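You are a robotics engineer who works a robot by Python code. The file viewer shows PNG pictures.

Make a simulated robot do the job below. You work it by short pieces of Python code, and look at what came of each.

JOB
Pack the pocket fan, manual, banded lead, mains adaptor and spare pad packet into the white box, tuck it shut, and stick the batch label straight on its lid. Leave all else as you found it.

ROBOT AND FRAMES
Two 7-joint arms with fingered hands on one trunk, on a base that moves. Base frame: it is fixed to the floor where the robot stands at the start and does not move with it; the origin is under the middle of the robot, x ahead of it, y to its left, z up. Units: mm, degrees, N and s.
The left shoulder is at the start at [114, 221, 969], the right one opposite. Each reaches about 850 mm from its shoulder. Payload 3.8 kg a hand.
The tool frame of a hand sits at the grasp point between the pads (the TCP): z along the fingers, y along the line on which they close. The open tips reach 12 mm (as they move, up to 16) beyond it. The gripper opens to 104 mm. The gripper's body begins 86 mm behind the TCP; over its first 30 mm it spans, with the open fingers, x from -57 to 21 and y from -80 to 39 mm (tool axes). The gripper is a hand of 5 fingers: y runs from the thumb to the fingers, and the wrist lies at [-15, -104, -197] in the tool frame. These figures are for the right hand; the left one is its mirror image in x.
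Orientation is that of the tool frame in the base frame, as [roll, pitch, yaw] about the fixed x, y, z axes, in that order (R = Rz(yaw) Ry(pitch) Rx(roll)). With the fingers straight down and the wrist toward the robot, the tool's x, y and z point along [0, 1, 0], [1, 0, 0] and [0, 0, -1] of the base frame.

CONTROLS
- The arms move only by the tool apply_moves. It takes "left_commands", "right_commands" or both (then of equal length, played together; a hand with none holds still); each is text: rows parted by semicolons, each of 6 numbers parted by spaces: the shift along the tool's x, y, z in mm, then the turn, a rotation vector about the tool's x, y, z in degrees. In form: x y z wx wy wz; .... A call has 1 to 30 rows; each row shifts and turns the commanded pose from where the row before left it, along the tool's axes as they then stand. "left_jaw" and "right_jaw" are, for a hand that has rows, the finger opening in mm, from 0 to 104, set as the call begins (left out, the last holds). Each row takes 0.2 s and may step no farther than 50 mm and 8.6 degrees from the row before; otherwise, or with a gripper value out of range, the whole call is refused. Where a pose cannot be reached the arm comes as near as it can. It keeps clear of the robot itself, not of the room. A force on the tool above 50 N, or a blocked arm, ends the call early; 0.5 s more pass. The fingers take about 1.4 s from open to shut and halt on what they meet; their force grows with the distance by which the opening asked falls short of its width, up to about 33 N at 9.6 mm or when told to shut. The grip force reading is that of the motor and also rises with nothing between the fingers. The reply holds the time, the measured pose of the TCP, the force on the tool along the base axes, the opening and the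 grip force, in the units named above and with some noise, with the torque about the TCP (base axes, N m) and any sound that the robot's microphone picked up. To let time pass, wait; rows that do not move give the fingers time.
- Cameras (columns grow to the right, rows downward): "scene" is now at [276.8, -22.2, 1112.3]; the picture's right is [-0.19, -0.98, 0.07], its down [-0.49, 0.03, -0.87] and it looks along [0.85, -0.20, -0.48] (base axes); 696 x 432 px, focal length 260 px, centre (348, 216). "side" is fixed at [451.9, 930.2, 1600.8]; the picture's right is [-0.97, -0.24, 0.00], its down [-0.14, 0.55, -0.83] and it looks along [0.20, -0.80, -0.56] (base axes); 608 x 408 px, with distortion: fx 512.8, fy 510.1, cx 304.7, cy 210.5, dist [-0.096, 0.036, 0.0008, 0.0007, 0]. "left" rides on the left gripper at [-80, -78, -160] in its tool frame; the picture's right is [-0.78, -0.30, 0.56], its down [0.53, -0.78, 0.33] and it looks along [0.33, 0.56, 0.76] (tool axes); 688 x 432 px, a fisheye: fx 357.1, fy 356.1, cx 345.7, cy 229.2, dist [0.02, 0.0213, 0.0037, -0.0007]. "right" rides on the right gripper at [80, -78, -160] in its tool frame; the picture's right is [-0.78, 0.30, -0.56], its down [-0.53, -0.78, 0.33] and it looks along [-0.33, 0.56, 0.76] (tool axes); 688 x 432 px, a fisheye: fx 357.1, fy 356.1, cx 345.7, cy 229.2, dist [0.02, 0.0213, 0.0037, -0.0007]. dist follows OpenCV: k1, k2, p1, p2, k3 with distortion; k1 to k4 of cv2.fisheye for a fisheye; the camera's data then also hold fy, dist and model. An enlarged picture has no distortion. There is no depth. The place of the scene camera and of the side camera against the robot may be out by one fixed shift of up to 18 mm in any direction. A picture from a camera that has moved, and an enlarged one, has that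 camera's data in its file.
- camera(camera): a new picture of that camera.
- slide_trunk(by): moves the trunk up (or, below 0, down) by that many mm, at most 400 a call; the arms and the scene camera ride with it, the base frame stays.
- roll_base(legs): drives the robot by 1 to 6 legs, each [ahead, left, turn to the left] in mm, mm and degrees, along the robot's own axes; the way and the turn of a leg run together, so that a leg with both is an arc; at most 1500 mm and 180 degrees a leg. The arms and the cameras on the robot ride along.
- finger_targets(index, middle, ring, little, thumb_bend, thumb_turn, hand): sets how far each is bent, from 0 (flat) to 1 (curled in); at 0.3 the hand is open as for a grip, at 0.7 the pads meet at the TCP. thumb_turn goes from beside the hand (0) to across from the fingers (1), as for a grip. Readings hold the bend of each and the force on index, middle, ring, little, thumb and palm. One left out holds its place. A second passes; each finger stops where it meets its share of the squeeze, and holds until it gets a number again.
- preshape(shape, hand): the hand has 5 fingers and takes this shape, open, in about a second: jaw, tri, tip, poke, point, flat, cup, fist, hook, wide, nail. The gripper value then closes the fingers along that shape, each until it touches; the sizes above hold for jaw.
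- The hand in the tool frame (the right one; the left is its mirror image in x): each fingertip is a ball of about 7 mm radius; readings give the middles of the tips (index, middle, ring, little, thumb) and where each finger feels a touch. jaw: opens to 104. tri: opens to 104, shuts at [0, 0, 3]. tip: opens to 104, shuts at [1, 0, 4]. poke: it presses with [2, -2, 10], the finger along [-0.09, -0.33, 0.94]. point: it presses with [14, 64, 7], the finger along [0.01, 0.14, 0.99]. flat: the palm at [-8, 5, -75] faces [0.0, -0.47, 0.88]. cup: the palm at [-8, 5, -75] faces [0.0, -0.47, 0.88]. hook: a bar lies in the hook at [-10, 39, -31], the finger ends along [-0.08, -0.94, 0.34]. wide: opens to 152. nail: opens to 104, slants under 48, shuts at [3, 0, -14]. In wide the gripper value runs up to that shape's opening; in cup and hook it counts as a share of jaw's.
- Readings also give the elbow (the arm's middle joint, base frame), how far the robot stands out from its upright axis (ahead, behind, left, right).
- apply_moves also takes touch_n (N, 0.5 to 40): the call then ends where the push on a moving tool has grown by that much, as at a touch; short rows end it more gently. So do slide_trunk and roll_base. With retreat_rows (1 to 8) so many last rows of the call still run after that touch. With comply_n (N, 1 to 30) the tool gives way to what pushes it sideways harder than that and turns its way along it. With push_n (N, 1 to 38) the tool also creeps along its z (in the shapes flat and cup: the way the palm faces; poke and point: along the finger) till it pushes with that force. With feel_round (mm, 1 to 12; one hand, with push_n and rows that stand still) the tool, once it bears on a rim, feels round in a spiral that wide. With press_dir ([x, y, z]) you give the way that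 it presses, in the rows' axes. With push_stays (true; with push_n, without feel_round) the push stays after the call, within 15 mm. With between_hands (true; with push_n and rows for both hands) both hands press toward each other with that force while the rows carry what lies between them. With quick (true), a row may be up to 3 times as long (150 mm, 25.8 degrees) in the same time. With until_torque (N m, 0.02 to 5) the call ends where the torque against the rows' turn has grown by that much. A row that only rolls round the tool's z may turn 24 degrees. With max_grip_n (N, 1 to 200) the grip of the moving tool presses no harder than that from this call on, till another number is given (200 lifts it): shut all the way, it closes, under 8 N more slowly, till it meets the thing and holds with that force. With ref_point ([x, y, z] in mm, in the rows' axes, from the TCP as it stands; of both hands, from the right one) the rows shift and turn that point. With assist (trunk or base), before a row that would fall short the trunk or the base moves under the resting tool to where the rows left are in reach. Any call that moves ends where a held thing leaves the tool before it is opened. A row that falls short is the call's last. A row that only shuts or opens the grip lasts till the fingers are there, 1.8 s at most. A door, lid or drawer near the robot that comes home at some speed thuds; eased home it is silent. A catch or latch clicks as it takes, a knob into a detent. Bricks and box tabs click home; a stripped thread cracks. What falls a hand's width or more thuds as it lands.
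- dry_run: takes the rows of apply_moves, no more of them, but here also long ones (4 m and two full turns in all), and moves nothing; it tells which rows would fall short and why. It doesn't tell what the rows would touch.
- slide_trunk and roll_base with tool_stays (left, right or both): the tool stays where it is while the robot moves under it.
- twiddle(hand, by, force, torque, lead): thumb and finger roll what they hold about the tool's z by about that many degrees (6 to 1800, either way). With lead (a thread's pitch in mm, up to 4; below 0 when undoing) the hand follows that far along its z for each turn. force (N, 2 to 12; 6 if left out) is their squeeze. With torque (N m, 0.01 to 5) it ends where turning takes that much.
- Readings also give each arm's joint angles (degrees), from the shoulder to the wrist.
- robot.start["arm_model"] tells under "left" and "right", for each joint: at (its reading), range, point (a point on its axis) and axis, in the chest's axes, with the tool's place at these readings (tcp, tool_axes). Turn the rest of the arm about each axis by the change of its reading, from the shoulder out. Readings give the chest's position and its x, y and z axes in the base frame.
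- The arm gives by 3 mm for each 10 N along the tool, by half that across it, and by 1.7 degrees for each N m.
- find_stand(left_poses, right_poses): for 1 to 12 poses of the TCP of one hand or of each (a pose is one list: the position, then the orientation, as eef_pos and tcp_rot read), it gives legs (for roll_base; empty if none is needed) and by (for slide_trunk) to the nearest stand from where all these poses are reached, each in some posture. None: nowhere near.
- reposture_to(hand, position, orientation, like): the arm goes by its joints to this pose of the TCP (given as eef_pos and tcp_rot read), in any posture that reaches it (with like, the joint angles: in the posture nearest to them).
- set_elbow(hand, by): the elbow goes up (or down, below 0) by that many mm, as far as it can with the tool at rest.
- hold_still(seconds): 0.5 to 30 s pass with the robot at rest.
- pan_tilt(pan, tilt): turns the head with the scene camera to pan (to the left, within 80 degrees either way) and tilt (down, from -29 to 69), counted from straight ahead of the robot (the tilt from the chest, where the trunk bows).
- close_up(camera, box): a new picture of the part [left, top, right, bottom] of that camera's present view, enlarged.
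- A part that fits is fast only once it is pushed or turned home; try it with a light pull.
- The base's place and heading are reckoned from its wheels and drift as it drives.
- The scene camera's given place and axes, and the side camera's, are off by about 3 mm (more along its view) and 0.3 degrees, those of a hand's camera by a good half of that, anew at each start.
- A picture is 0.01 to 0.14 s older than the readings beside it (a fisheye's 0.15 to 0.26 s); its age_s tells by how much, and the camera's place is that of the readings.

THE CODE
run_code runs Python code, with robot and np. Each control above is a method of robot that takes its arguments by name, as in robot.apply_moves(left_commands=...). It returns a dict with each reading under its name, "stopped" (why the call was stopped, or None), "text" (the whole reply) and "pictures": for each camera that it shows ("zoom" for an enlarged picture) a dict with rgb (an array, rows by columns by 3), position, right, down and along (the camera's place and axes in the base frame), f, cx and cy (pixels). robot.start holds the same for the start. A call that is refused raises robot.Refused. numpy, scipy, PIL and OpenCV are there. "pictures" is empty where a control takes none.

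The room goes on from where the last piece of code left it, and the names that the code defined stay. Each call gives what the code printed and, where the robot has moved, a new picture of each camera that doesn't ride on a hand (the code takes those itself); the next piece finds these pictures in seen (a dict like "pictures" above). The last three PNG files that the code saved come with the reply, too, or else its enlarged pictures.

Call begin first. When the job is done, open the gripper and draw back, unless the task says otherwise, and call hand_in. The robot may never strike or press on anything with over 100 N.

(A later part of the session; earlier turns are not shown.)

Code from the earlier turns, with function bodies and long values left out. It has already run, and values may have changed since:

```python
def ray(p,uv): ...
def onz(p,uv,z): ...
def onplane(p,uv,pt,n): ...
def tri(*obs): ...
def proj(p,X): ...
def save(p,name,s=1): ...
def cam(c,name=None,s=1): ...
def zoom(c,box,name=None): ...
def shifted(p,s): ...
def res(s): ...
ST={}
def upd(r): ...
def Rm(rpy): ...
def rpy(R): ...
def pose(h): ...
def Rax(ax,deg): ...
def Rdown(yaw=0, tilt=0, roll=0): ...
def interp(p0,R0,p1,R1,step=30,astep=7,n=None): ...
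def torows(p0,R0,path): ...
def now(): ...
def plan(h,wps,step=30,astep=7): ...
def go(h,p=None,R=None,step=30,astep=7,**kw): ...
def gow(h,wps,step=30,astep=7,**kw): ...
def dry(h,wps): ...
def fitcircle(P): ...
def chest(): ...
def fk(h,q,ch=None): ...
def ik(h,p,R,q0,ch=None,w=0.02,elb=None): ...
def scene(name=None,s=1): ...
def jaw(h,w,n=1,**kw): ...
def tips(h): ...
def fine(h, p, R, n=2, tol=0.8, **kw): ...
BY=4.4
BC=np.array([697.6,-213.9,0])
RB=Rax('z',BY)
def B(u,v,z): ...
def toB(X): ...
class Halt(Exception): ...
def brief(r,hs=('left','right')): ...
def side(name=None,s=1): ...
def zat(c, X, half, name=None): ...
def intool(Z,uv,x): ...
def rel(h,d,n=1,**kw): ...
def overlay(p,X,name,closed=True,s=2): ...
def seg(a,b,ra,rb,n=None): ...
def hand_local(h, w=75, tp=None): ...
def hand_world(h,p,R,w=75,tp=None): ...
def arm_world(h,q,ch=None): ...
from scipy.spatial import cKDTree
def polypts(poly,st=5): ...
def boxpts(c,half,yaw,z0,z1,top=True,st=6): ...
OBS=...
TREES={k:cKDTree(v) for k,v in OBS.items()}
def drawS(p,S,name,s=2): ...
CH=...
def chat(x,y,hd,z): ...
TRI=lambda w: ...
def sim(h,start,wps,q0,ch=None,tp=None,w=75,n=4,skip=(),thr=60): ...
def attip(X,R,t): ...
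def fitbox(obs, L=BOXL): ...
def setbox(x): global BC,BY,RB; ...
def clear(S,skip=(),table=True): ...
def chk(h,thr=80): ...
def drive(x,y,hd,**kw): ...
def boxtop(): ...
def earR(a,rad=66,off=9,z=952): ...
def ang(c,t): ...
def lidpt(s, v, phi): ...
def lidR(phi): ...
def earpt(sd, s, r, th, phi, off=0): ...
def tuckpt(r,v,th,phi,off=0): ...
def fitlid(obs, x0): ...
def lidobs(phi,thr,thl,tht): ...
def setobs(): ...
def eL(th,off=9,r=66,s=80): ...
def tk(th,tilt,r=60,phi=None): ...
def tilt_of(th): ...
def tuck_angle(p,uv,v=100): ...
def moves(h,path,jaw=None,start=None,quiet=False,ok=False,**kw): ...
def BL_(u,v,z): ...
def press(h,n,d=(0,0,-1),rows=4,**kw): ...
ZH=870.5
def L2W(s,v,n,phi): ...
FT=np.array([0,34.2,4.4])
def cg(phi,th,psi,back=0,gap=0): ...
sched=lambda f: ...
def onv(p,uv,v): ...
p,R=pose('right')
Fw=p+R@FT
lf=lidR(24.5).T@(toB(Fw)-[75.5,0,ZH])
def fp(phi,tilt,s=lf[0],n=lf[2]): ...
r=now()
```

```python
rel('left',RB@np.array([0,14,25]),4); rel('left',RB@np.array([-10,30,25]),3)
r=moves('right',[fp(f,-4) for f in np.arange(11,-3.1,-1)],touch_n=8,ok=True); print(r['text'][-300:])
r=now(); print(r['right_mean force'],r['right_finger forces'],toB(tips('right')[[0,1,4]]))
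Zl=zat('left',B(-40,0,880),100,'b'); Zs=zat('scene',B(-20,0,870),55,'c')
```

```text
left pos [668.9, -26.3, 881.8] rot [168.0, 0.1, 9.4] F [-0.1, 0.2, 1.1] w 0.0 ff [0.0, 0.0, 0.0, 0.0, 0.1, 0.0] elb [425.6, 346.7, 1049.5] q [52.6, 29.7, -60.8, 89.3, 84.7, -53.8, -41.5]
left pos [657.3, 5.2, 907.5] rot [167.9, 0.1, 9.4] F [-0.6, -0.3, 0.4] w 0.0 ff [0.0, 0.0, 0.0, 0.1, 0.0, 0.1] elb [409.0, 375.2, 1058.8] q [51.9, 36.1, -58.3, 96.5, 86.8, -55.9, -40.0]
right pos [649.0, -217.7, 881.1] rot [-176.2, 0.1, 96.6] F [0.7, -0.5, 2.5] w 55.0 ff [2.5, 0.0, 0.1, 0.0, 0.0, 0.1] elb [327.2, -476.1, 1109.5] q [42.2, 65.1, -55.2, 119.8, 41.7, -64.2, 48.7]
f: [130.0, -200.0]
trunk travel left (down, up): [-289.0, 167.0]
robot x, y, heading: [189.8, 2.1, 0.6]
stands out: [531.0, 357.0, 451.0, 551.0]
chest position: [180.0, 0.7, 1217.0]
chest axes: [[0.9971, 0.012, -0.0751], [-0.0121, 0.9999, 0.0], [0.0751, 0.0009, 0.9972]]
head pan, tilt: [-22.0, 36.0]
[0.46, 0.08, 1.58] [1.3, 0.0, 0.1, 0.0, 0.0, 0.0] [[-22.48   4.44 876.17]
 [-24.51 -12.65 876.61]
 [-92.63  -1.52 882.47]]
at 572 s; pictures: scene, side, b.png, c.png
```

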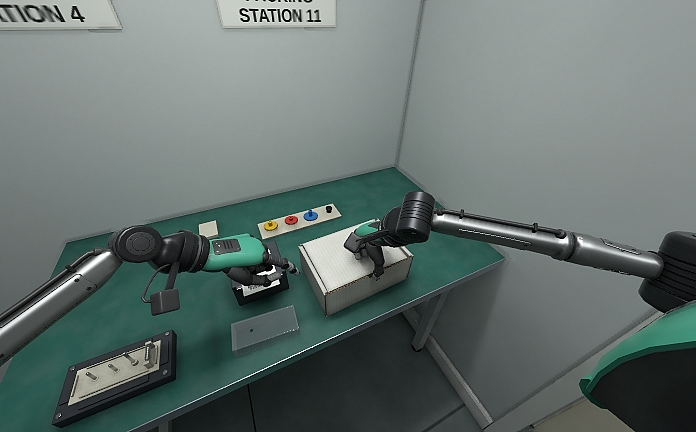

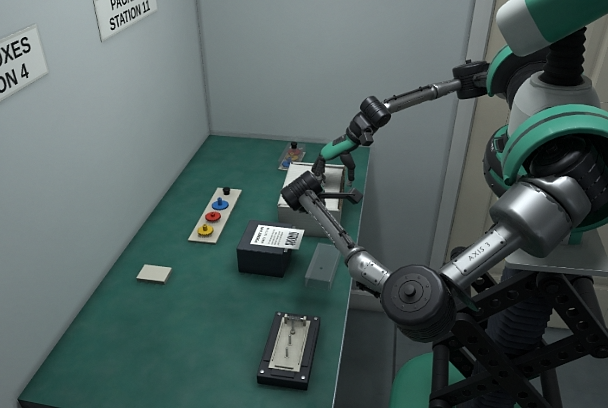

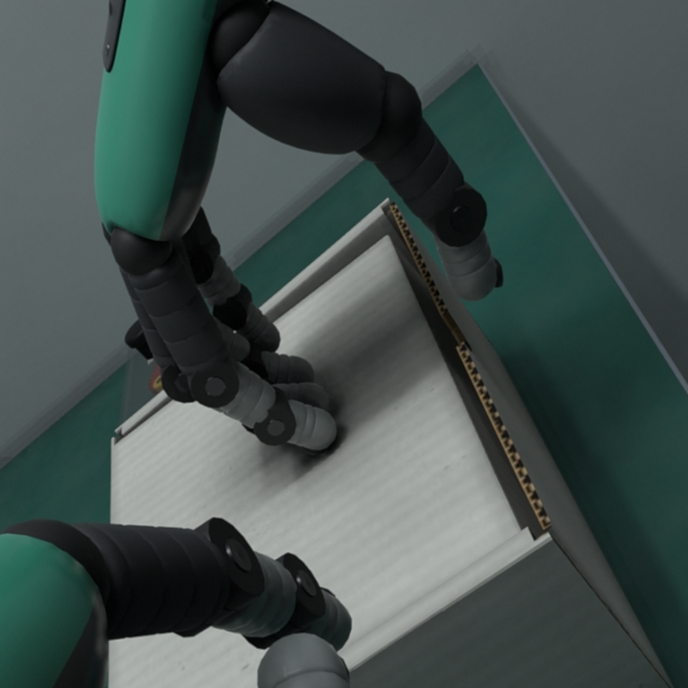

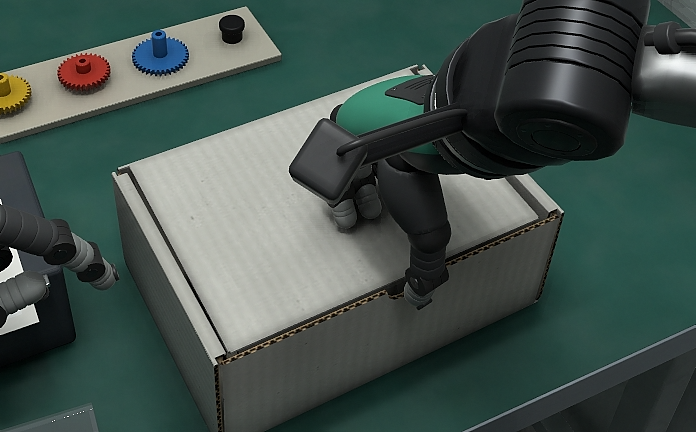

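```python
r=rel('right',[0,0,-8],8,touch_n=5,ok=True); print([l for l in r['text'].split('\n') if 'sound' in l.lower() or 'click' in l.lower()])
r=now(); print(r['right_mean force'],r['right_finger forces'],toB(tips('right')[[0,1,4]]))
Zl=zat('left',B(-40,0,880),100,'b'); Zs=zat('scene',B(-20,0,870),55,'c')
```

```text
right pos [649.9, -216.9, 881.1] rot [-176.3, 0.0, 96.9] F [-0.7, 0.0, 2.8] w 54.4 ff [3.3, 0.1, 0.1, 0.0, 0.0, 0.1] elb [330.2, -471.2, 1109.3] q [42.1, 64.9, -55.1, 119.6, 41.5, -64.1, 48.6]
  >> stopped in row 5 (right hand): the force on the tool changed by as much as was asked; the commanded pose now lies on the row's line, as far along as the tool got
[]
[-0.79, 0.18, 3.36] [3.0, 0.0, 0.0, 0.1, 0.1, 0.0] [[-23.29   5.66 875.56]
 [-23.58 -11.24 875.78]
 [-91.77  -0.34 881.29]]
at 574 s; pictures: scene, side, b.png, c.png
```

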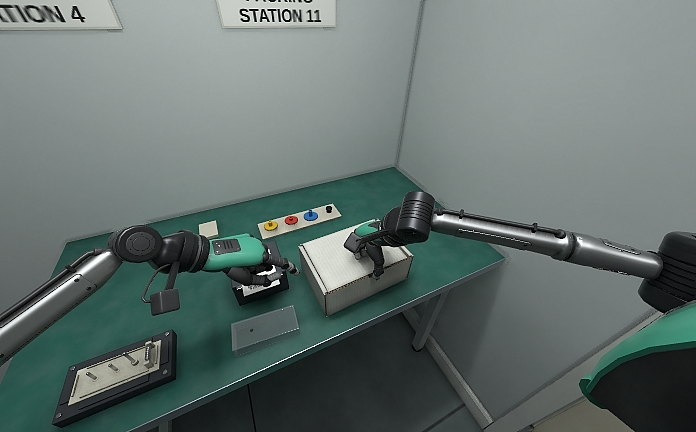

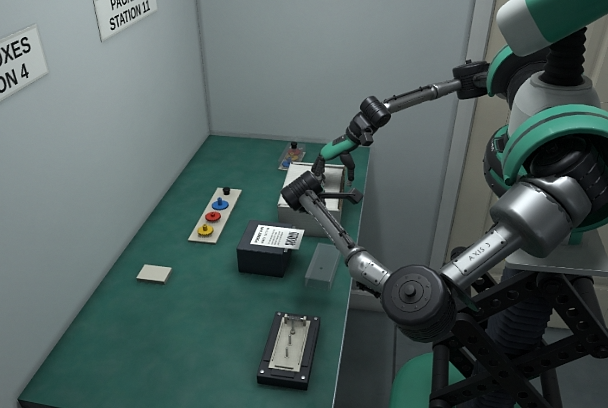

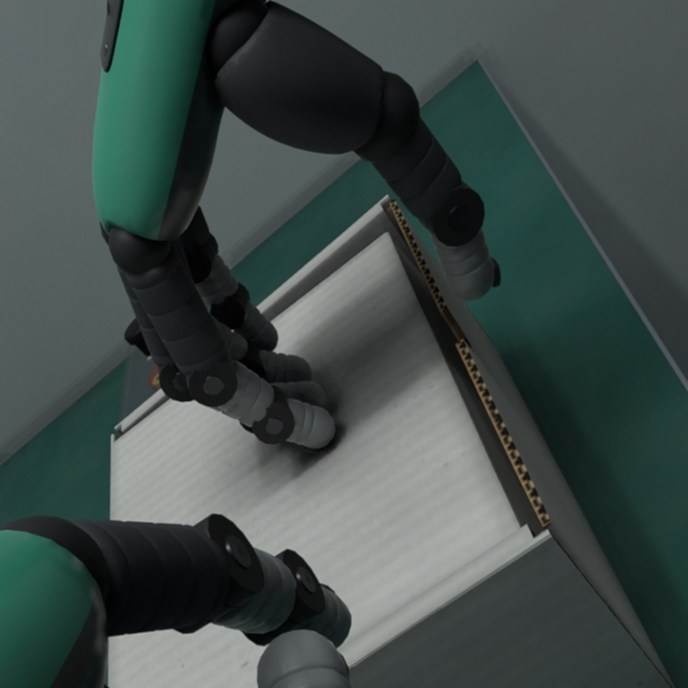

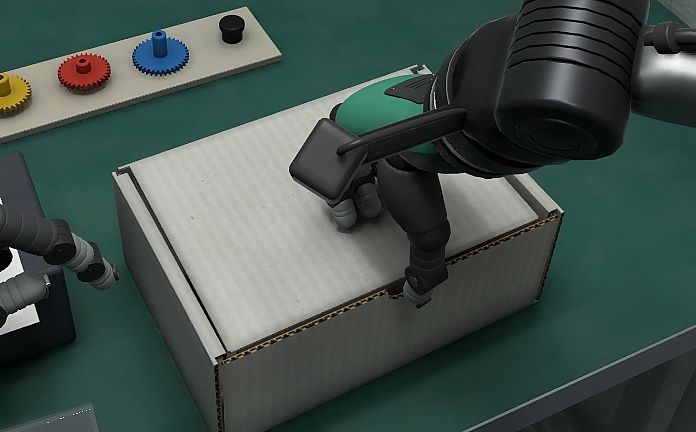

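```python
r=press('right',8,rows=8); print(toB(tips('right')[[0,1]]))
rel('right',[0,0,14],7); rel('right',[0,0,50],4)
go('right',[610,-370,1030],Rdown(20,0,0))
r=upd(robot.hold_still(seconds=3)); brief(r,'right')
Zl=zat('left',B(-40,0,870),110,'b'); Zs=zat('scene',B(-10,0,860),55,'c'); Zr=zat('right',B(-10,0,860),125,'a')
```

```text
right pos [649.5, -217.1, 880.7] rot [-176.7, 0.0, 96.8] F [-2.1, 0.5, 7.3] w 54.7 ff [8.0, 0.0, 0.0, 0.0, 0.0, 0.0] elb [325.2, -473.7, 1113.7] q [41.7, 65.2, -55.1, 119.7, 41.1, -63.5, 48.9]
[[-23.14   5.69 875.49]
 [-23.45 -11.21 875.71]]
right pos [648.5, -218.1, 890.8] rot [-175.9, 0.2, 96.8] F [0.2, 0.7, -1.0] w 55.3 ff [0.0, 0.1, 0.0, 0.1, 0.1, 0.0] elb [326.0, -476.0, 1114.5] q [42.8, 65.4, -54.4, 120.6, 42.9, -65.6, 48.3]
right pos [650.0, -217.9, 943.2] rot [-176.0, 0.2, 96.8] F [-0.6, 1.4, -0.2] w 55.3 ff [0.1, 0.0, 0.0, 0.0, 0.0, 0.0] elb [333.8, -478.5, 1124.9] q [47.1, 66.6, -50.5, 123.6, 49.4, -71.7, 46.7]
right pos [609.6, -369.2, 1029.3] rot [179.9, 0.2, 110.2] F [-1.1, -1.0, 0.8] w 55.3 ff [0.0, 0.1, 0.0, 0.1, 0.0, 0.0] elb [204.1, -509.7, 1268.5] q [46.8, 105.3, -46.4, 121.6, 97.3, -44.6, 1.1]
right pos [609.7, -369.0, 1028.8] rot [-179.9, 0.0, 110.1] F [-0.4, -0.3, 0.8] w 55.3 ff [0.1, 0.0, 0.0, 0.0, 0.0, 0.0] elb [204.1, -509.7, 1268.5] q [46.7, 105.2, -46.4, 121.6, 97.1, -44.8, 1.4]
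at 584 s; pictures: scene, side, b.png, c.png, a.png
```

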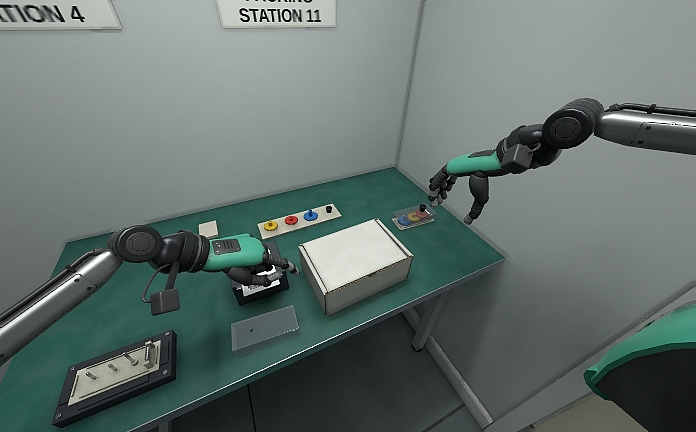

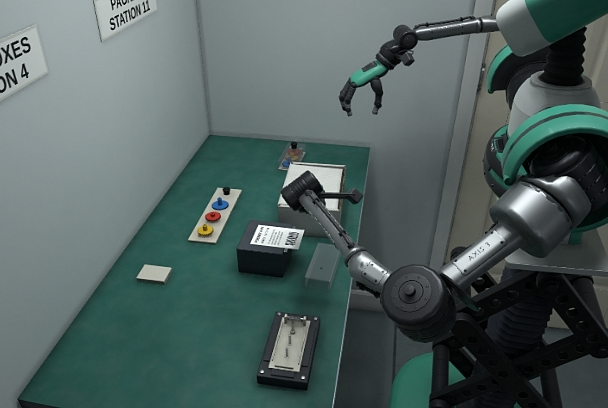

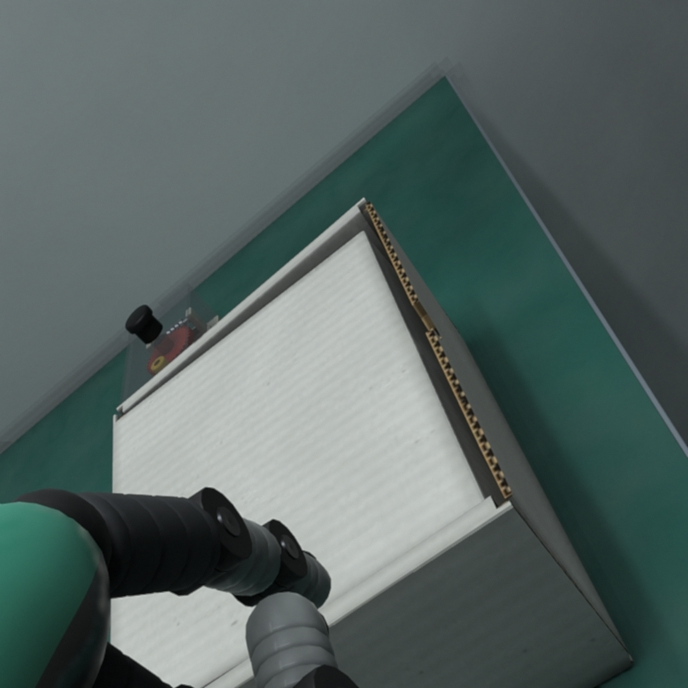

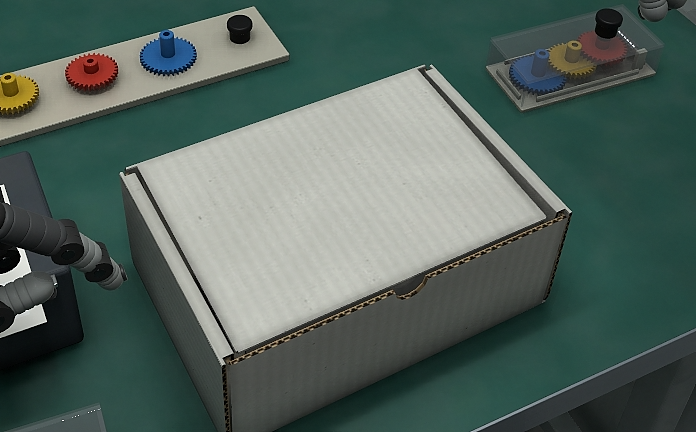

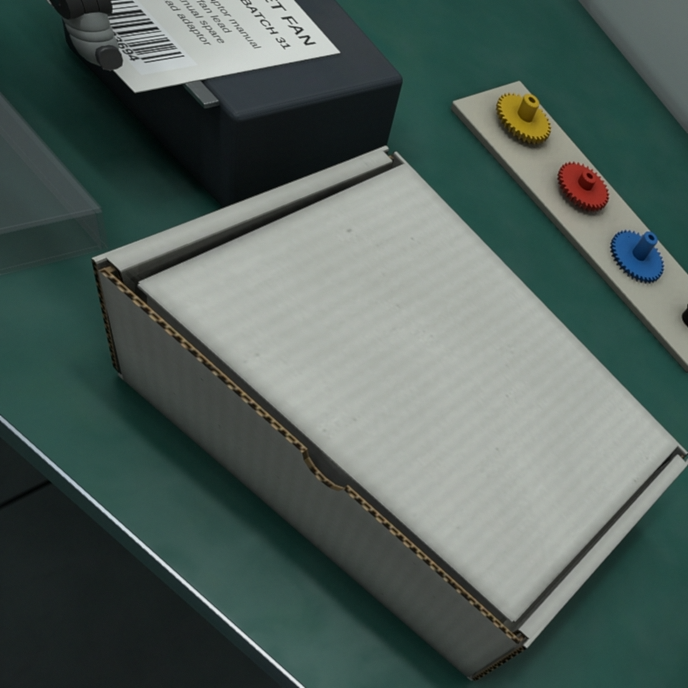

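```python
go('left',[600,60,980],Rdown(-40,10,0),step=20,astep=6)
r=upd(robot.preshape(shape='jaw',hand='left')); r=jaw('left',60,3)
go('left',[600,90,900],Rdown(-15,35,0),step=20,astep=6); chk('left',60)
LC=np.array([740,15,856.])
Zl=zat('left',LC+[-25,0,0],95,'a')
go('left',[560,200,1000],Rdown(-25,10,0),step=25,astep=6)
Zs=zat('scene',LC,32,'b'); Zd=zat('side',LC,26,'c'); Zr=zat('right',LC,55)
```

```text
left pos [599.6, 60.3, 981.4] rot [169.6, 0.1, 49.9] F [0.1, 0.3, 0.7] w 0.0 ff [0.0, 0.1, 0.0, 0.0, 0.1, 0.1] elb [350.2, 446.1, 1081.1] q [45.2, 53.7, -51.7, 134.0, 45.3, -62.7, 29.7]
left pos [599.0, 88.9, 897.4] rot [145.2, 0.0, 74.8] F [0.6, 1.1, -0.1] w 59.7 ff [0.1, 0.0, 0.1, 0.0, 0.0, 0.1] elb [246.6, 439.9, 1021.2] q [7.8, 52.1, -51.0, 134.1, -32.2, -50.2, 72.9]
left hand {'cover': 56} arm {}
left pos [583.3, 129.0, 935.0] rot [153.8, -0.7, 71.8] F [-0.6, -0.1, -0.5] w 59.7 ff [0.0, 0.1, 0.1, 0.0, 0.1, 0.0] elb [255.1, 483.0, 1090.7] q [13.2, 67.3, -45.2, 143.7, -6.4, -51.7, 66.4]
  >> left hand out of reach, approached as far as the arm can: row 3 (row 3: joint 4 at its end (1 is at the shoulder); short by 12.0 mm and 2.0 degrees)
Traceback (most recent call last):
  File "code114", line 6, in <module>
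    go('left',[560,200,1000],Rdown(-25,10,0),step=25,astep=6)
    ~~^^^^^^^^^^^^^^^^^^^^^^^^^^^^^^^^^^^^^^^^^^^^^^^^^^^^^^^
  File "code9", line 26, in go
    return moves(h,plan(h,[(p,R)],step,astep),**kw)
  File "code100", line 10, in moves
    if (r['stopped'] and not ok) or 'out of reach' in r['text']: raise Halt(str(r['stopped']))
                                                                 ^^^^^^^^^^^^^^^^^^^^^^^^^^^^^
Halt: None
at 592 s; pictures: scene, side, a.png
```

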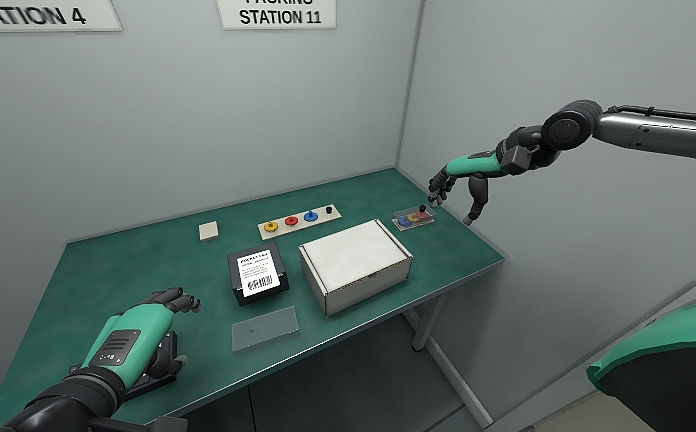

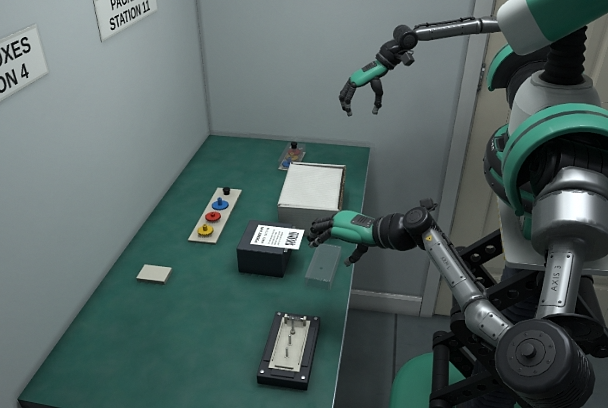

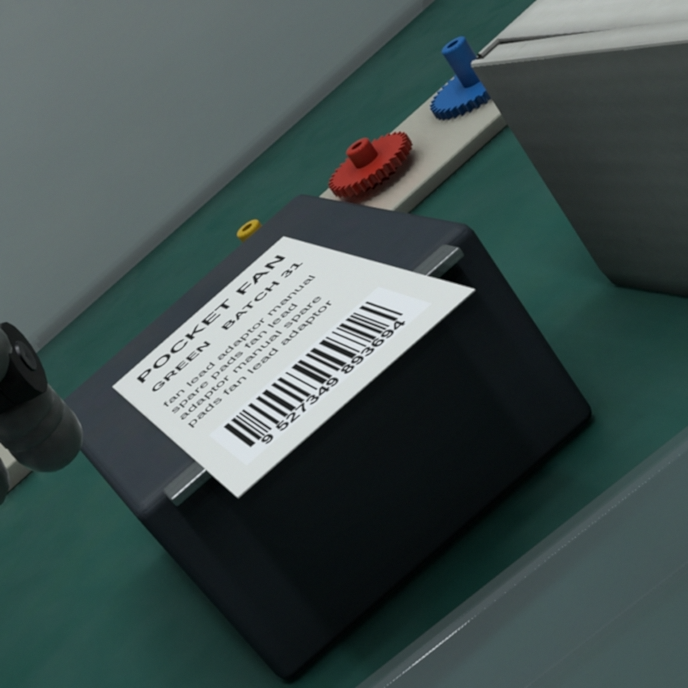

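```python
Zs=zat('scene',LC+[-40,0,-20],42,'b'); Zd=zat('side',LC+[-40,0,-20],34,'c'); Zr=zat('right',LC+[-30,0,-10],65,'a')
```

```text
at 592 s; pictures: b.png, c.png, a.png
```

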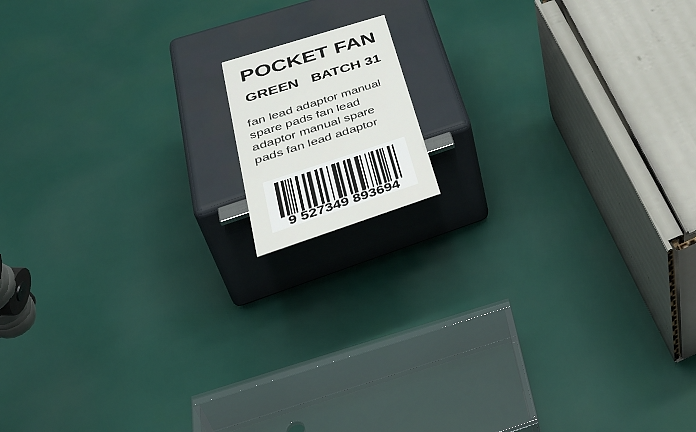

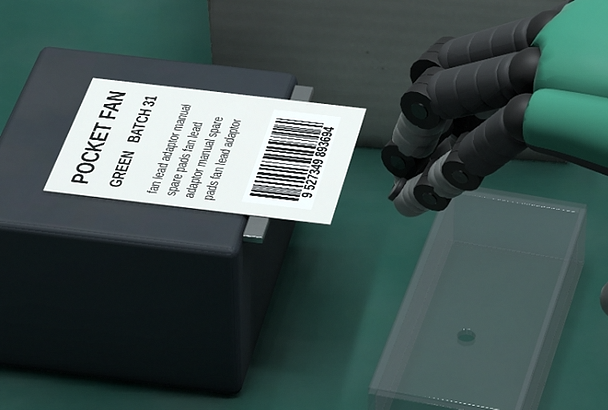

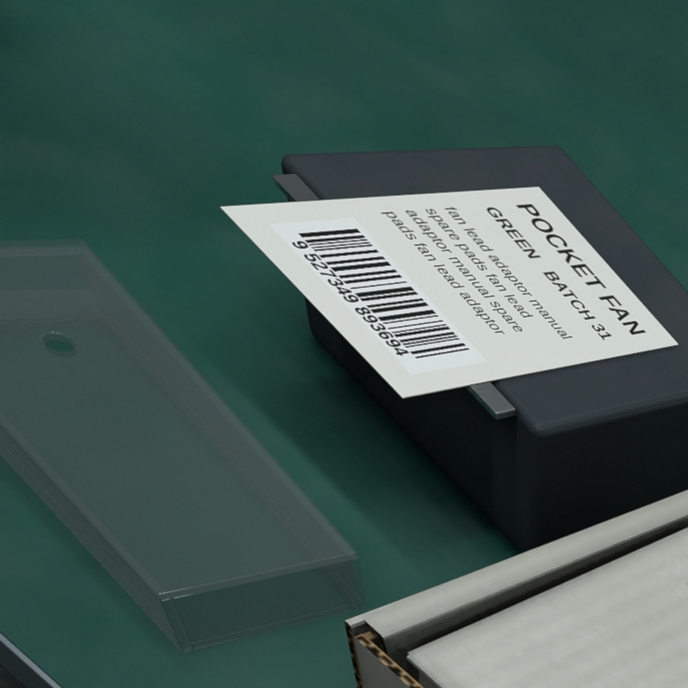

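```python
LB={}
for n,o in {'FL':[(Zl,(239,498)),(Zr,(220,207)),(Zs,(257,257)),(Zd,(331,224))],'FR':[(Zl,(475,289)),(Zr,(402,397)),(Zs,(440,194)),(Zd,(366,108))],
 'BR':[(Zl,(281,237)),(Zr,(678,344)),(Zs,(385,15)),(Zd,(93,78))],'BL':[(Zl,(113,387)),(Zr,(541,187)),(Zs,(222,64)),(Zd,(43,191))],
 'barL':[(Zl,(171,499)),(Zr,(274,176)),(Zs,(220,219)),(Zd,(262,237))],'barR':[(Zl,(459,248)),(Zr,(494,414)),(Zs,(453,143)),(Zd,(313,87))],
 'covBR':[(Zr,(355,558)),(Zs,(510,300)),(Zd,(450,186))],'covFR':[(Zr,(160,595)),(Zd,(587,205))]}.items():
    X,e=tri(*o); LB[n]=X; print(n,X,e,'hands',tri(*o[:2])[0])
print([round(np.linalg.norm(LB[a]-LB[b]),1) for a,b in(('FL','FR'),('FR','BR'),('BR','BL'),('BL','FL'))])
d=LB['BL']+LB['BR']-LB['FL']-LB['FR']; print(np.degrees(np.arctan2(d[1],d[0])))
for sh in ('tip','tri','jaw'):
    r=upd(robot.preshape(shape=sh,hand='right')); r=jaw('right',20,6); a=r['right_fingertips']; r=jaw('right',0,4); print(sh,a,'\n   ',r['right_fingertips'])
    if sh=='tri': Zh=zat('side',pose('right')[0]+[-20,0,40],40,'a')
```

```text
FL [681.07  51.26 855.51] [3.4, 2.1, 0.2, 3.1] hands [683.65  53.95 851.85]
FR [686.56 -24.39 855.73] [3.4, 2.2, 0.7, 2.9] hands [688.98 -22.72 852.78]
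BR [799.55 -16.3  857.11] [5.7, 3.3, 1.9, 2.7] hands [804.88 -13.51 853.8 ]
BL [794.68  59.15 856.5 ] [4.9, 3.2, 1.8, 2.8] hands [800.58  62.92 852.8 ]
barL [705.01  64.63 855.07] [4.0, 2.6, 0.3, 3.0] hands [708.16  67.9  851.01]
barR [711.44 -34.38 855.02] [3.7, 2.6, 0.1, 2.7] hands [713.82 -32.7  852.03]
covBR [654.76 -44.51 809.11] [1.4, 1.5, 1.1] hands [655.83 -43.34 806.11]
covFR [597.38 -45.15 810.74] [0.4, 0.4] hands [597.38 -45.15 810.74]
[np.float64(75.9), np.float64(113.3), np.float64(75.6), np.float64(113.9)]
4.035872668232287
tip [[-0.3, 17.0, 4.6], [-9.4, -2.5, -46.6], [-24.8, -7.5, -55.3], [-37.3, -8.1, -62.3], [-0.1, -18.3, 3.2]] 
    [[3.1, 4.5, 3.7], [-9.6, -3.9, -54.2], [-25.0, -7.2, -61.9], [-35.5, -7.6, -67.5], [-1.2, -2.9, 3.5]]
tri [[8.8, 16.9, 4.3], [-9.2, 17.1, 3.8], [-25.0, -7.5, -54.3], [-37.2, -6.9, -60.9], [-0.5, -18.4, 2.2]] 
    [[8.9, 6.3, 4.8], [-11.4, -2.5, 0.7], [-25.2, -6.4, -60.6], [-35.8, -8.1, -67.0], [0.1, 2.0, 0.8]]
jaw [[6.4, 17.0, 4.8], [-11.2, 17.2, 4.0], [-26.6, 17.8, -0.1], [-42.8, 20.6, -12.1], [0.1, -18.0, 3.3]] 
    [[6.4, 1.0, 3.3], [-10.7, 4.5, 4.2], [-26.6, 3.8, 0.9], [-42.8, 6.0, -11.9], [-2.8, 0.3, 1.3]]
at 610 s; pictures: scene, side, a.png
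```

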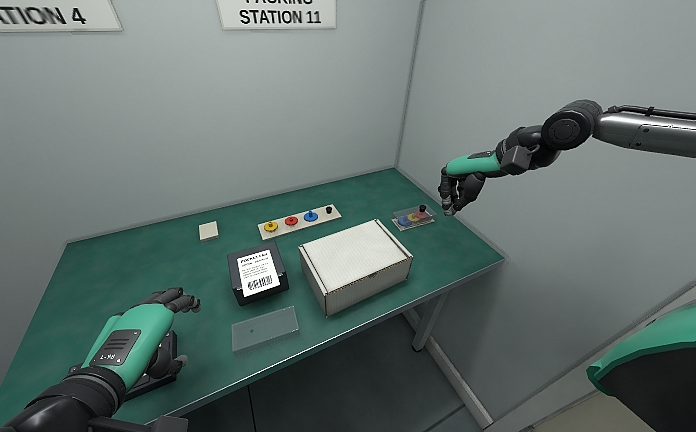

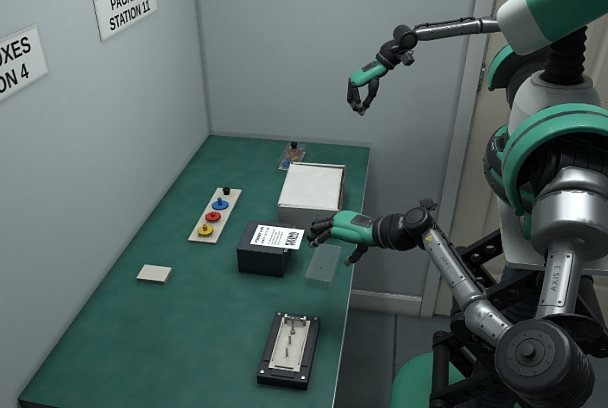

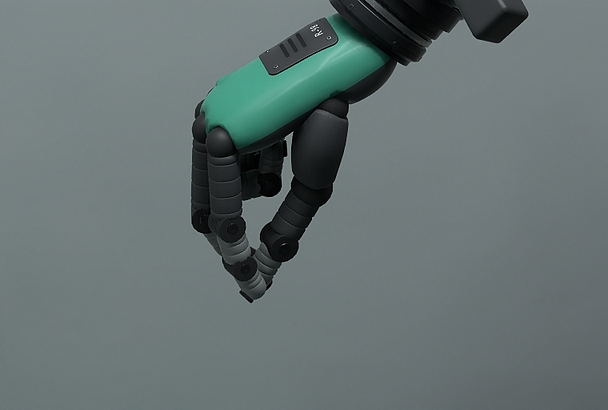

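```python
q,e,P=ik('left',np.array([660,230,1020.]),Rdown(-35,0,0),[60,55,-45,115,75,-80,20]); print(q,e)
r=upd(robot.reposture_to(hand='left',position=[660,230,1020],orientation=list(rpy(Rdown(-35,0,0))),like=[float(a) for a in q])); brief(r,'left')
PHI=-1.5; OBS['lid']=np.array([lidpt(s,v,0)-[0,0,2] for s in np.arange(0,148,5) for v in np.arange(-104,105,5.2)]); TREES['lid']=cKDTree(OBS['lid'])
OBS['box']=boxpts(BC,(76.5,115.5),BY,783,870,False,4); TREES['box']=cKDTree(OBS['box']); TREES.pop('in',None)
LYW=4.1; LF=np.array([685.0,14.2,854.0]); RLb=Rax('z',LYW)
OBS['disp']=np.vstack([boxpts((LF+RLb@[33+56,0,0])[:2],(56,62),LYW,783,853),boxpts((LF+RLb@[28.5,0,0])[:2],(4,50),LYW,850,853,st=2)]); TREES['disp']=cKDTree(OBS['disp'])
OBS['cover']=boxpts((622,20),(30,66),3,783,810); TREES['cover']=cKDTree(OBS['cover'])
CH[1217]=(180-189.8,[[0.9971,0,-0.0751],[0,1,0],[0.0751,0,0.9972]])
for z in (1217,1151):
  for bx in (190,140):
    ch=chat(bx,2,0.6,z)
    for nm,X,R in (('pick',LF+RLb@[11,0,0],Rdown(LYW,72,0)),('lift',LF+[-40,-60,90],Rdown(LYW,72,0)),('place',B(-46,0,890),Rdown(BY,55,0))):
        for q0 in ([20,50,-50,110,-60,-50,120],[10,30,-20,100,20,40,20]):
            q,e,P=ik('right',attip(X,R,[0,0,3.5]),R,q0,ch)
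            print(z,bx,nm,q.round(),round(e,1),P[3].round(),{k:v for k,v in clear(np.vstack([arm_world('right',q,ch),hand_world('right',attip(X,R,[0,0,3.5]),R,tp=TRI(2))])).items() if v<25})
```

```text
[ 51.96  68.8  -42.53 116.92  76.96 -65.79   5.66] 0.007231180747823168
left pos [659.8, 230.2, 1019.5] rot [-179.8, 0.1, 55.1] F [0.4, -0.1, 0.3] w 59.7 ff [0.0, 0.0, 0.0, 0.1, 0.1, 0.1] elb [324.6, 484.2, 1142.4] q [50.8, 68.0, -40.0, 117.2, 76.8, -67.7, 5.8]
1217 190 pick [ 24.  18. -72.  80. -94. -69. 120.] 0.0 [ 327. -280.  947.] {'disp': 6, 'cover': 16, 'table': 22}
1217 190 pick [ -7. -14. -19.  80.  11.  39. -29.] 0.0 [ 193. -141.  933.] {'disp': 6, 'cover': 16, 'table': 22}
1217 190 lift [ 15.  36. -65. 113. -90. -66. 106.] 0.0 [ 281. -367.  968.] {}
1217 190 lift [-25. -10. -18. 113.   4.  23. -23.] 0.0 [ 107. -158.  951.] {}
1217 190 place [ 10.  67. -56. 119. -72. -53. 124.] 0.0 [ 254. -478. 1081.] {'lid': 6, 'box': 9}
1217 190 place [-24.  14.   1. 119.   7.   3.   5.] 0.0 [ 112. -290.  951.] {'lid': 6, 'box': 9}
1217 140 pick [ 30.  14. -71.  71. -93. -66. 124.] 0.0 [ 305. -262.  956.] {'disp': 6, 'cover': 16, 'table': 22}
1217 140 pick [  3. -14. -17.  71.  13.  39. -28.] 0.0 [ 191. -138.  933.] {'disp': 6, 'cover': 16, 'table': 22}
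1217 140 lift [ 20.  33. -64. 106. -86. -62. 108.] 0.0 [ 258. -355.  969.] {}
1217 140 lift [-15. -12. -15. 106.   3.  21. -21.] 0.0 [ 104. -149.  937.] {}
1217 140 place [ 15.  61. -54. 111. -70. -46. 123.] 0.0 [ 222. -463. 1060.] {'lid': 6, 'box': 9}
1217 140 place [ -5.  46. -26. 111. 102.  30. -65.] 0.1 [ 165. -421. 1002.] {'lid': 6, 'box': 9}
1151 190 pick [ 24.  23. -68.  99. -91. -65. 106.] 0.0 [ 330. -305.  879.] {'disp': 6, 'cover': 16, 'table': 22}
1151 190 pick [-13. -17. -20.  99.   5.  28. -29.] 0.0 [ 169. -123.  878.] {'disp': 6, 'cover': 16, 'table': 22}
1151 190 lift [ 16.  38. -62. 127. -84. -64.  94.] 0.0 [ 292. -379.  905.] {}
1151 190 lift [-28. -14. -22. 127.  -4.  14. -21.] 0.0 [ 100. -141.  901.] {}
1151 190 place [ 12.  79. -52. 133. -63. -57. 119.] 0.0 [ 270. -500. 1067.] {'lid': 6, 'box': 9}
1151 190 place [-11.  71. -27. 133. 115.  49. -65.] 0.1 [ 236. -490. 1036.] {'lid': 6, 'box': 9}
1151 140 pick [ 29.  20. -66.  91. -88. -62. 110.] 0.0 [ 308. -292.  886.] {'disp': 6, 'cover': 16, 'table': 22}
1151 140 pick [ -3. -19. -17.  91.   5.  27. -28.] 0.0 [ 166. -117.  872.] {'disp': 6, 'cover': 16, 'table': 22}
1151 140 lift [ 22.  36. -59. 120. -79. -61.  95.] 0.0 [ 270. -368.  905.] {}
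1151 140 lift [-17. -16. -18. 120.  -5.  10. -18.] 0.0 [  99. -130.  882.] {}
1151 140 place [ 17.  71. -49. 126. -58. -49. 115.] 0.0 [ 233. -488. 1036.] {'lid': 6, 'box': 9}
1151 140 place [-14.  16.   1. 126.   4. -11.  12.] 0.0 [ 115. -302.  875.] {'lid': 6, 'box': 9}
at 612 s; pictures: scene, side
```

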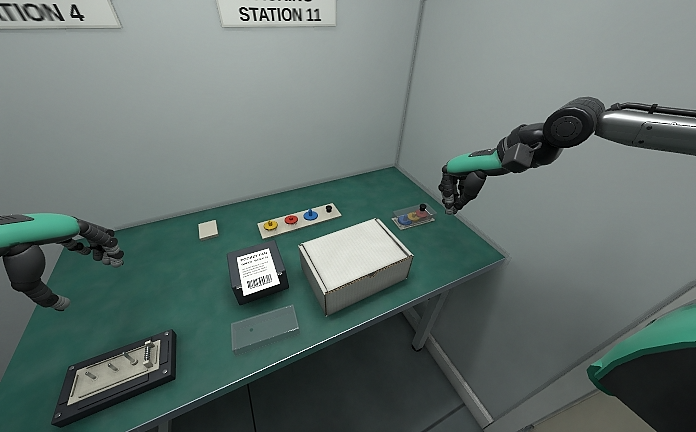

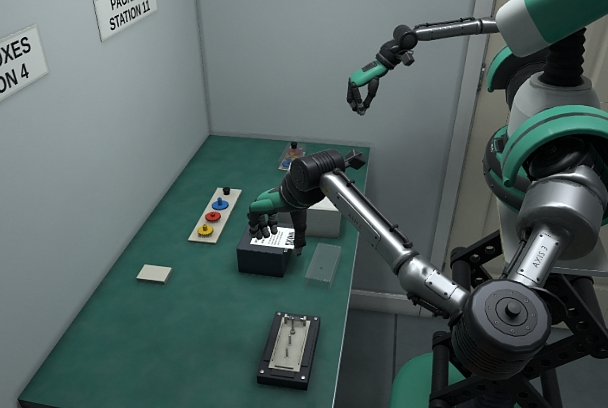

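```python
r=upd(robot.preshape(shape='tri',hand='right')); r=jaw('right',30,5,max_grip_n=7); print(r['right_fingertips'])
drive(140,2,0.6)
upd(robot.pan_tilt(pan=-10,tilt=34))
Rl=Rdown(LYW,72,0); MID=np.array([0,0,3.5])
def lp_(d,dz=0,R=None): 
    R=Rl if R is None else R; return (attip(LF+RLb@[d,0,dz],R,MID),R)
wp=[([640,-250,1000],Rdown(15,20,0)),([650,-100,950],Rdown(8,50,0)),lp_(-45,45),lp_(-35,4)]
sim('right',pose('right'),wp+[lp_(11)],ST['right_joint angles'],tp=TRI(30),thr=40)
dry('right',wp+[lp_(11)])
```

```text
[[9.3, 22.1, 3.9], [-9.1, 22.0, 3.8], [-25.6, -6.8, -54.5], [-36.4, -7.4, -61.8], [0.6, -23.2, 3.7]]
left pos [611.5, 230.4, 1019.4] rot [-179.7, 0.2, 55.2] F [0.8, -0.4, 0.3] w 59.7 ff [0.0, 0.0, 0.0, 0.1, 0.0, 0.1] elb [271.8, 486.7, 1144.4] q [50.7, 68.0, -40.0, 117.2, 76.6, -67.6, 5.9]
right pos [562.6, -369.4, 1027.9] rot [-179.8, 0.0, 110.1] F [0.1, 0.1, -0.2] w 31.2 ff [0.1, 0.1, 0.1, 0.0, 0.0, 0.0] elb [154.3, -508.9, 1268.0] q [49.4, 104.7, -48.3, 121.6, 96.6, -45.7, 1.5]
[141.2, 0.9, 0.8]
[ 640. -250. 1000.] err 0.0 q [ 45.  84. -51. 127.  40. -38.  49.] elb [ 225. -508. 1186.] {}
[ 650. -100.  950.] err 0.0 q [ 23.  48. -56. 123. -45. -53.  88.] elb [ 259. -422. 1019.] {}
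[637.  11. 900.] err 0.0 q [ 24.  22. -71.  92. -90. -68. 111.] elb [ 277. -303.  953.] {}
[647.  11. 859.] err 0.0 q [ 25.  18. -73.  81. -93. -69. 119.] elb [ 282. -285.  950.] {'h.cover': 17}
[693.  15. 855.] err 0.0 q [ 30.  14. -72.  71. -92. -67. 124.] elb [ 306. -262.  957.] {'h.disp': 15, 'h.cover': 13, 'h.table': 22}
every row is in reach
right fingertips at the last pose, as now bent (base frame): [[701.0, 25.0, 875.0], [703.0, 7.0, 875.0], [639.0, -14.0, 865.0], [633.0, -26.0, 867.0], [687.0, 14.0, 832.0]]
at 621 s; pictures: scene, side
```

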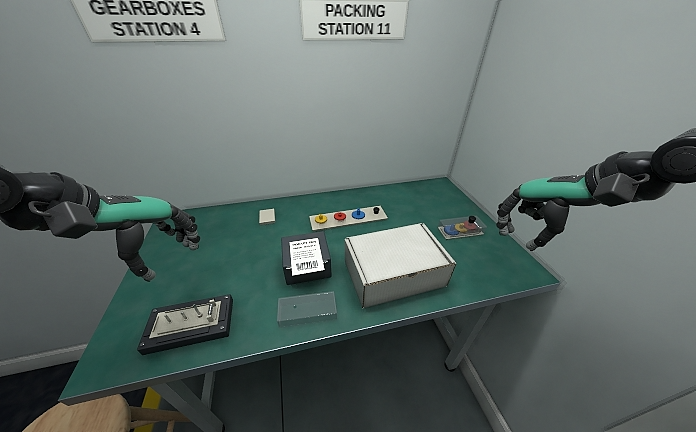

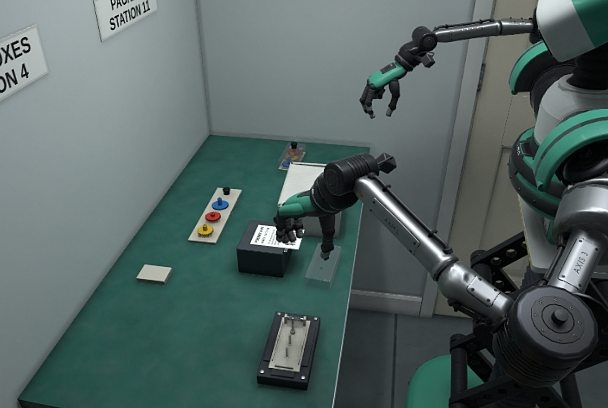

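```python
import inspect
print(now() if callable(now) else None)
p=cam('scene','s0.png'); p2=cam('side','d0.png')
```

```text
{'stopped': None, 'text': 'time_s: 621.1\nleft_eef_pos: [609.4, 230.4, 1020.3]\nleft_tcp_rot: [-179.8, 0.1, 55.2]\nleft_contact_force: [-1.3, 0.2, 0.0]\nleft_mean force: [-0.54, 0.16, 0.06]\nleft_wrist_torque: [0.0, 0.01, 0.01]\nleft_gripper_width: 59.7\nleft_finger_force: 0.1\nleft_shape: jaw\nleft_bend: [0.47, 0.47, 0.47, 0.48, 0.47, 1.0]\nleft_finger forces: [0.1, 0.0, 0.0, 0.1, 0.0, 0.0]\nleft_fingertips: [[-5.9, 36.6, 3.7], [10.6, 37.1, 3.5], [27.0, 38.2, 0.7], [41.0, 35.9, -10.6], [0.1, -38.0, 3.0]]\nleft_joint angles: [50.7, 68.0, -40.0, 117.2, 76.7, -67.6, 5.9]\nleft_elbow: [271.8, 486.7, 1144.4]\nright_eef_pos: [562.1, -369.1, 1028.8]\nright_tcp_rot: [-179.9, 0.0, 110.1]\nright_contact_force: [-0.7, -0.8, 0.0]\nright_mean force: [0.16, -0.56, -0.03]\nright_wrist_torque: [0.02, 0.0, -0.04]\nright_gripper_width: 31.2\nright_finger_force: 0.1\nright_shape: tri\nright_bend: [0.58, 0.59, 0.95, 0.96, 0.58, 1.0]\nright_finger forces: [0.0, 0.0, 0.1, 0.1, 0.1, 0.0]\nright_fingertips: [[9.3, 22.1, 3.9], [-9.1, 22.0, 3.8], [-25.6, -6.8, -54.5], [-36.4, -7.4, -61.8], [0.6, -23.2, 3.7]]\nright_joint angles: [49.4, 104.7, -48.3, 121.6, 96.7, -45.7, 1.5]\nright_elbow: [154.3, -508.9, 1268.0]\ntrunk travel left (down, up): [-288.0, 168.0]\nrobot x, y, heading: [141.5, 0.9, 0.8]\nstands out: [548.0, 324.0, 561.0, 577.0]\nchest position: [130.0, -0.7, 1217.4]\nchest axes: [[0.997, 0.0132, -0.0761], [-0.0132, 0.9999, 0.0], [0.0761, 0.001, 0.9971]]\nhead pan, tilt: [-10.1, 34.1]', 'time_s': 621.1, 'left_eef_pos': [609.4, 230.4, 1020.3], 'left_tcp_rot': [-179.8, 0.1, 55.2], 'left_contact_force': [-1.3, 0.2, 0.0], 'left_mean force': [-0.54, 0.16, 0.06], 'left_wrist_torque':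 [0.0, 0.01, 0.01], 'left_gripper_width': 59.7, 'left_finger_force': 0.1, 'left_shape': 'jaw', 'left_bend': [0.47, 0.47, 0.47, 0.48, 0.47, 1.0], 'left_finger forces': [0.1, 0.0, 0.0, 0.1, 0.0, 0.0], 'left_fingertips': [[-5.9, 36.6, 3.7], [10.6, 37.1, 3.5], [27.0, 38.2, 0.7], [41.0, 35.9, -10.6], [0.1, -38.0, 3.0]], 'left_joint angles': [50.7, 68.0, -40.0, 117.2, 76.7, -67.6, 5.9], 'left_elbow': [271.8, 486.7, 1144.4], 'right_eef_pos': [562.1, -369.1, 1028.8], 'right_tcp_rot': [-179.9, 0.0, 110.1], 'right_contact_force': [-0.7, -0.8, 0.0], 'right_mean force': [0.16, -0.56, -0.03], 'right_wrist_torque': [0.02, 0.0, -0.04], 'right_gripper_width': 31.2, 'right_finger_force': 0.1, 'right_shape': 'tri', 'right_bend': [0.58, 0.59, 0.95, 0.96, 0.58, 1.0], 'right_finger forces': [0.0, 0.0, 0.1, 0.1, 0.1, 0.0], 'right_fingertips': [[9.3, 22.1, 3.9], [-9.1, 22.0, 3.8], [-25.6, -6.8, -54.5], [-36.4, -7.4, -61.8], [0.6, -23.2, 3.7]], 'right_joint angles': [49.4, 104.7, -48.3, 121.6, 96.7, -45.7, 1.5], 'right_elbow': [154.3, -508.9, 1268.0], 'trunk travel left (down, up)': [-288.0, 168.0], 'robot x, y, heading': [141.5, 0.9, 0.8], 'stands out': [548.0, 324.0, 561.0, 577.0], 'chest position': [130.0, -0.7, 1217.4], 'chest axes': [[0.997, 0.0132, -0.0761], [-0.0132, 0.9999, 0.0], [0.0761, 0.001, 0.9971]], 'head pan, tilt': [-10.1, 34.1], 'pictures': {}}
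at 621 s; pictures: scene, side, s0.png.png, d0.png.png
```

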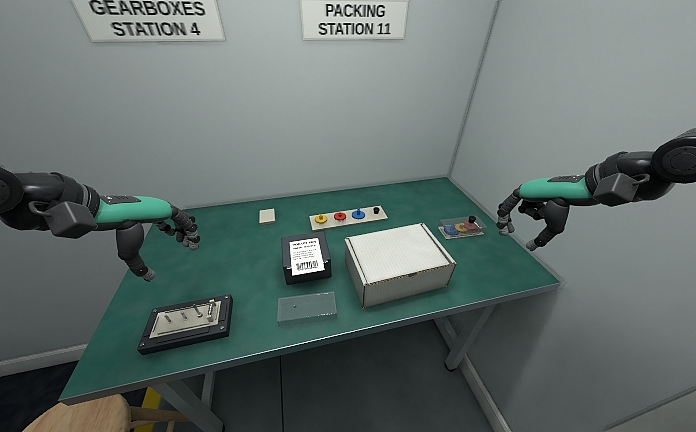

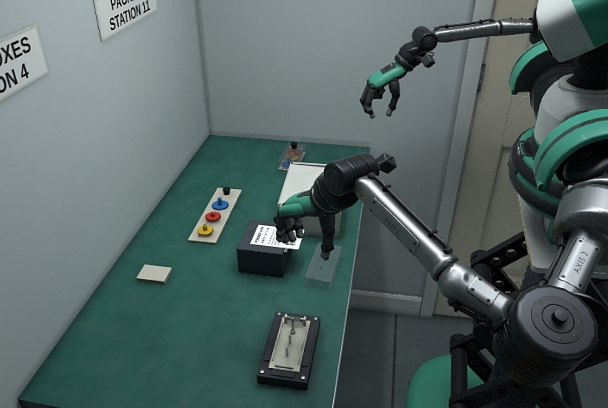

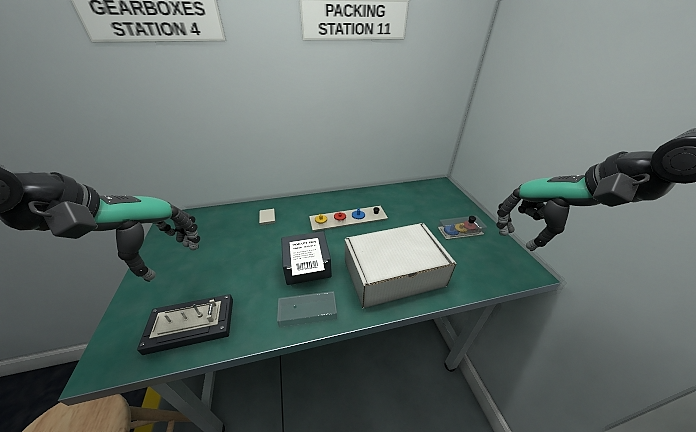

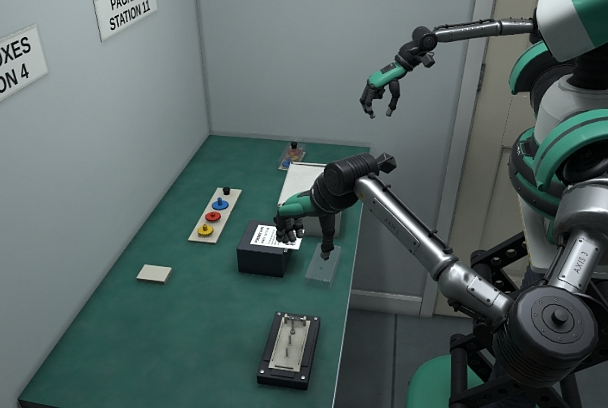

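```python
for tgt in [([520,420,1000],Rdown(-10)),([480,480,1000],Rdown(0)),([500,450,1000],Rdown(0,15))]:
    print(tgt[0]); 
    try: print(dry('left',[tgt]))
    except Exception as e: print(e)
z=zat('scene',LF+RLb@[57,0,0],36,'z0')
```

```text
[520, 420, 1000]
every row is in reach
left fingertips at the last pose, as now bent (base frame): [[556.0, 407.0, 996.0], [559.0, 424.0, 996.0], [563.0, 440.0, 1000.0], [563.0, 454.0, 1011.0], [483.0, 426.0, 997.0]]
{'stopped': None, 'text': 'every row is in reach\nleft fingertips at the last pose, as now bent (base frame): [[556.0, 407.0, 996.0], [559.0, 424.0, 996.0], [563.0, 440.0, 1000.0], [563.0, 454.0, 1011.0], [483.0, 426.0, 997.0]]', 'every row is in reach': '', 'left fingertips at the last pose, as now bent (base frame)': [[556.0, 407.0, 996.0], [559.0, 424.0, 996.0], [563.0, 440.0, 1000.0], [563.0, 454.0, 1011.0], [483.0, 426.0, 997.0]], 'pictures': {}}
[480, 480, 1000]
every row is in reach
left fingertips at the last pose, as now bent (base frame): [[517.0, 474.0, 996.0], [517.0, 491.0, 996.0], [518.0, 507.0, 1000.0], [516.0, 521.0, 1011.0], [442.0, 480.0, 997.0]]
{'stopped': None, 'text': 'every row is in reach\nleft fingertips at the last pose, as now bent (base frame): [[517.0, 474.0, 996.0], [517.0, 491.0, 996.0], [518.0, 507.0, 1000.0], [516.0, 521.0, 1011.0], [442.0, 480.0, 997.0]]', 'every row is in reach': '', 'left fingertips at the last pose, as now bent (base frame)': [[517.0, 474.0, 996.0], [517.0, 491.0, 996.0], [518.0, 507.0, 1000.0], [516.0, 521.0, 1011.0], [442.0, 480.0, 997.0]], 'pictures': {}}
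[500, 450, 1000]
every row is in reach
left fingertips at the last pose, as now bent (base frame): [[537.0, 444.0, 1006.0], [537.0, 461.0, 1006.0], [537.0, 477.0, 1010.0], [532.0, 491.0, 1020.0], [464.0, 450.0, 987.0]]
{'stopped': None, 'text': 'every row is in reach\nleft fingertips at the last pose, as now bent (base frame): [[537.0, 444.0, 1006.0], [537.0, 461.0, 1006.0], [537.0, 477.0, 1010.0], [532.0, 491.0, 1020.0], [464.0, 450.0, 987.0]]', 'every row is in reach': '', 'left fingertips at the last pose, as now bent (base frame)': [[537.0, 444.0, 1006.0], [537.0, 461.0, 1006.0], [537.0, 477.0, 1010.0], [532.0, 491.0, 1020.0], [464.0, 450.0, 987.0]], 'pictures': {}}
at 621 s; pictures: scene, side, z0.png
```

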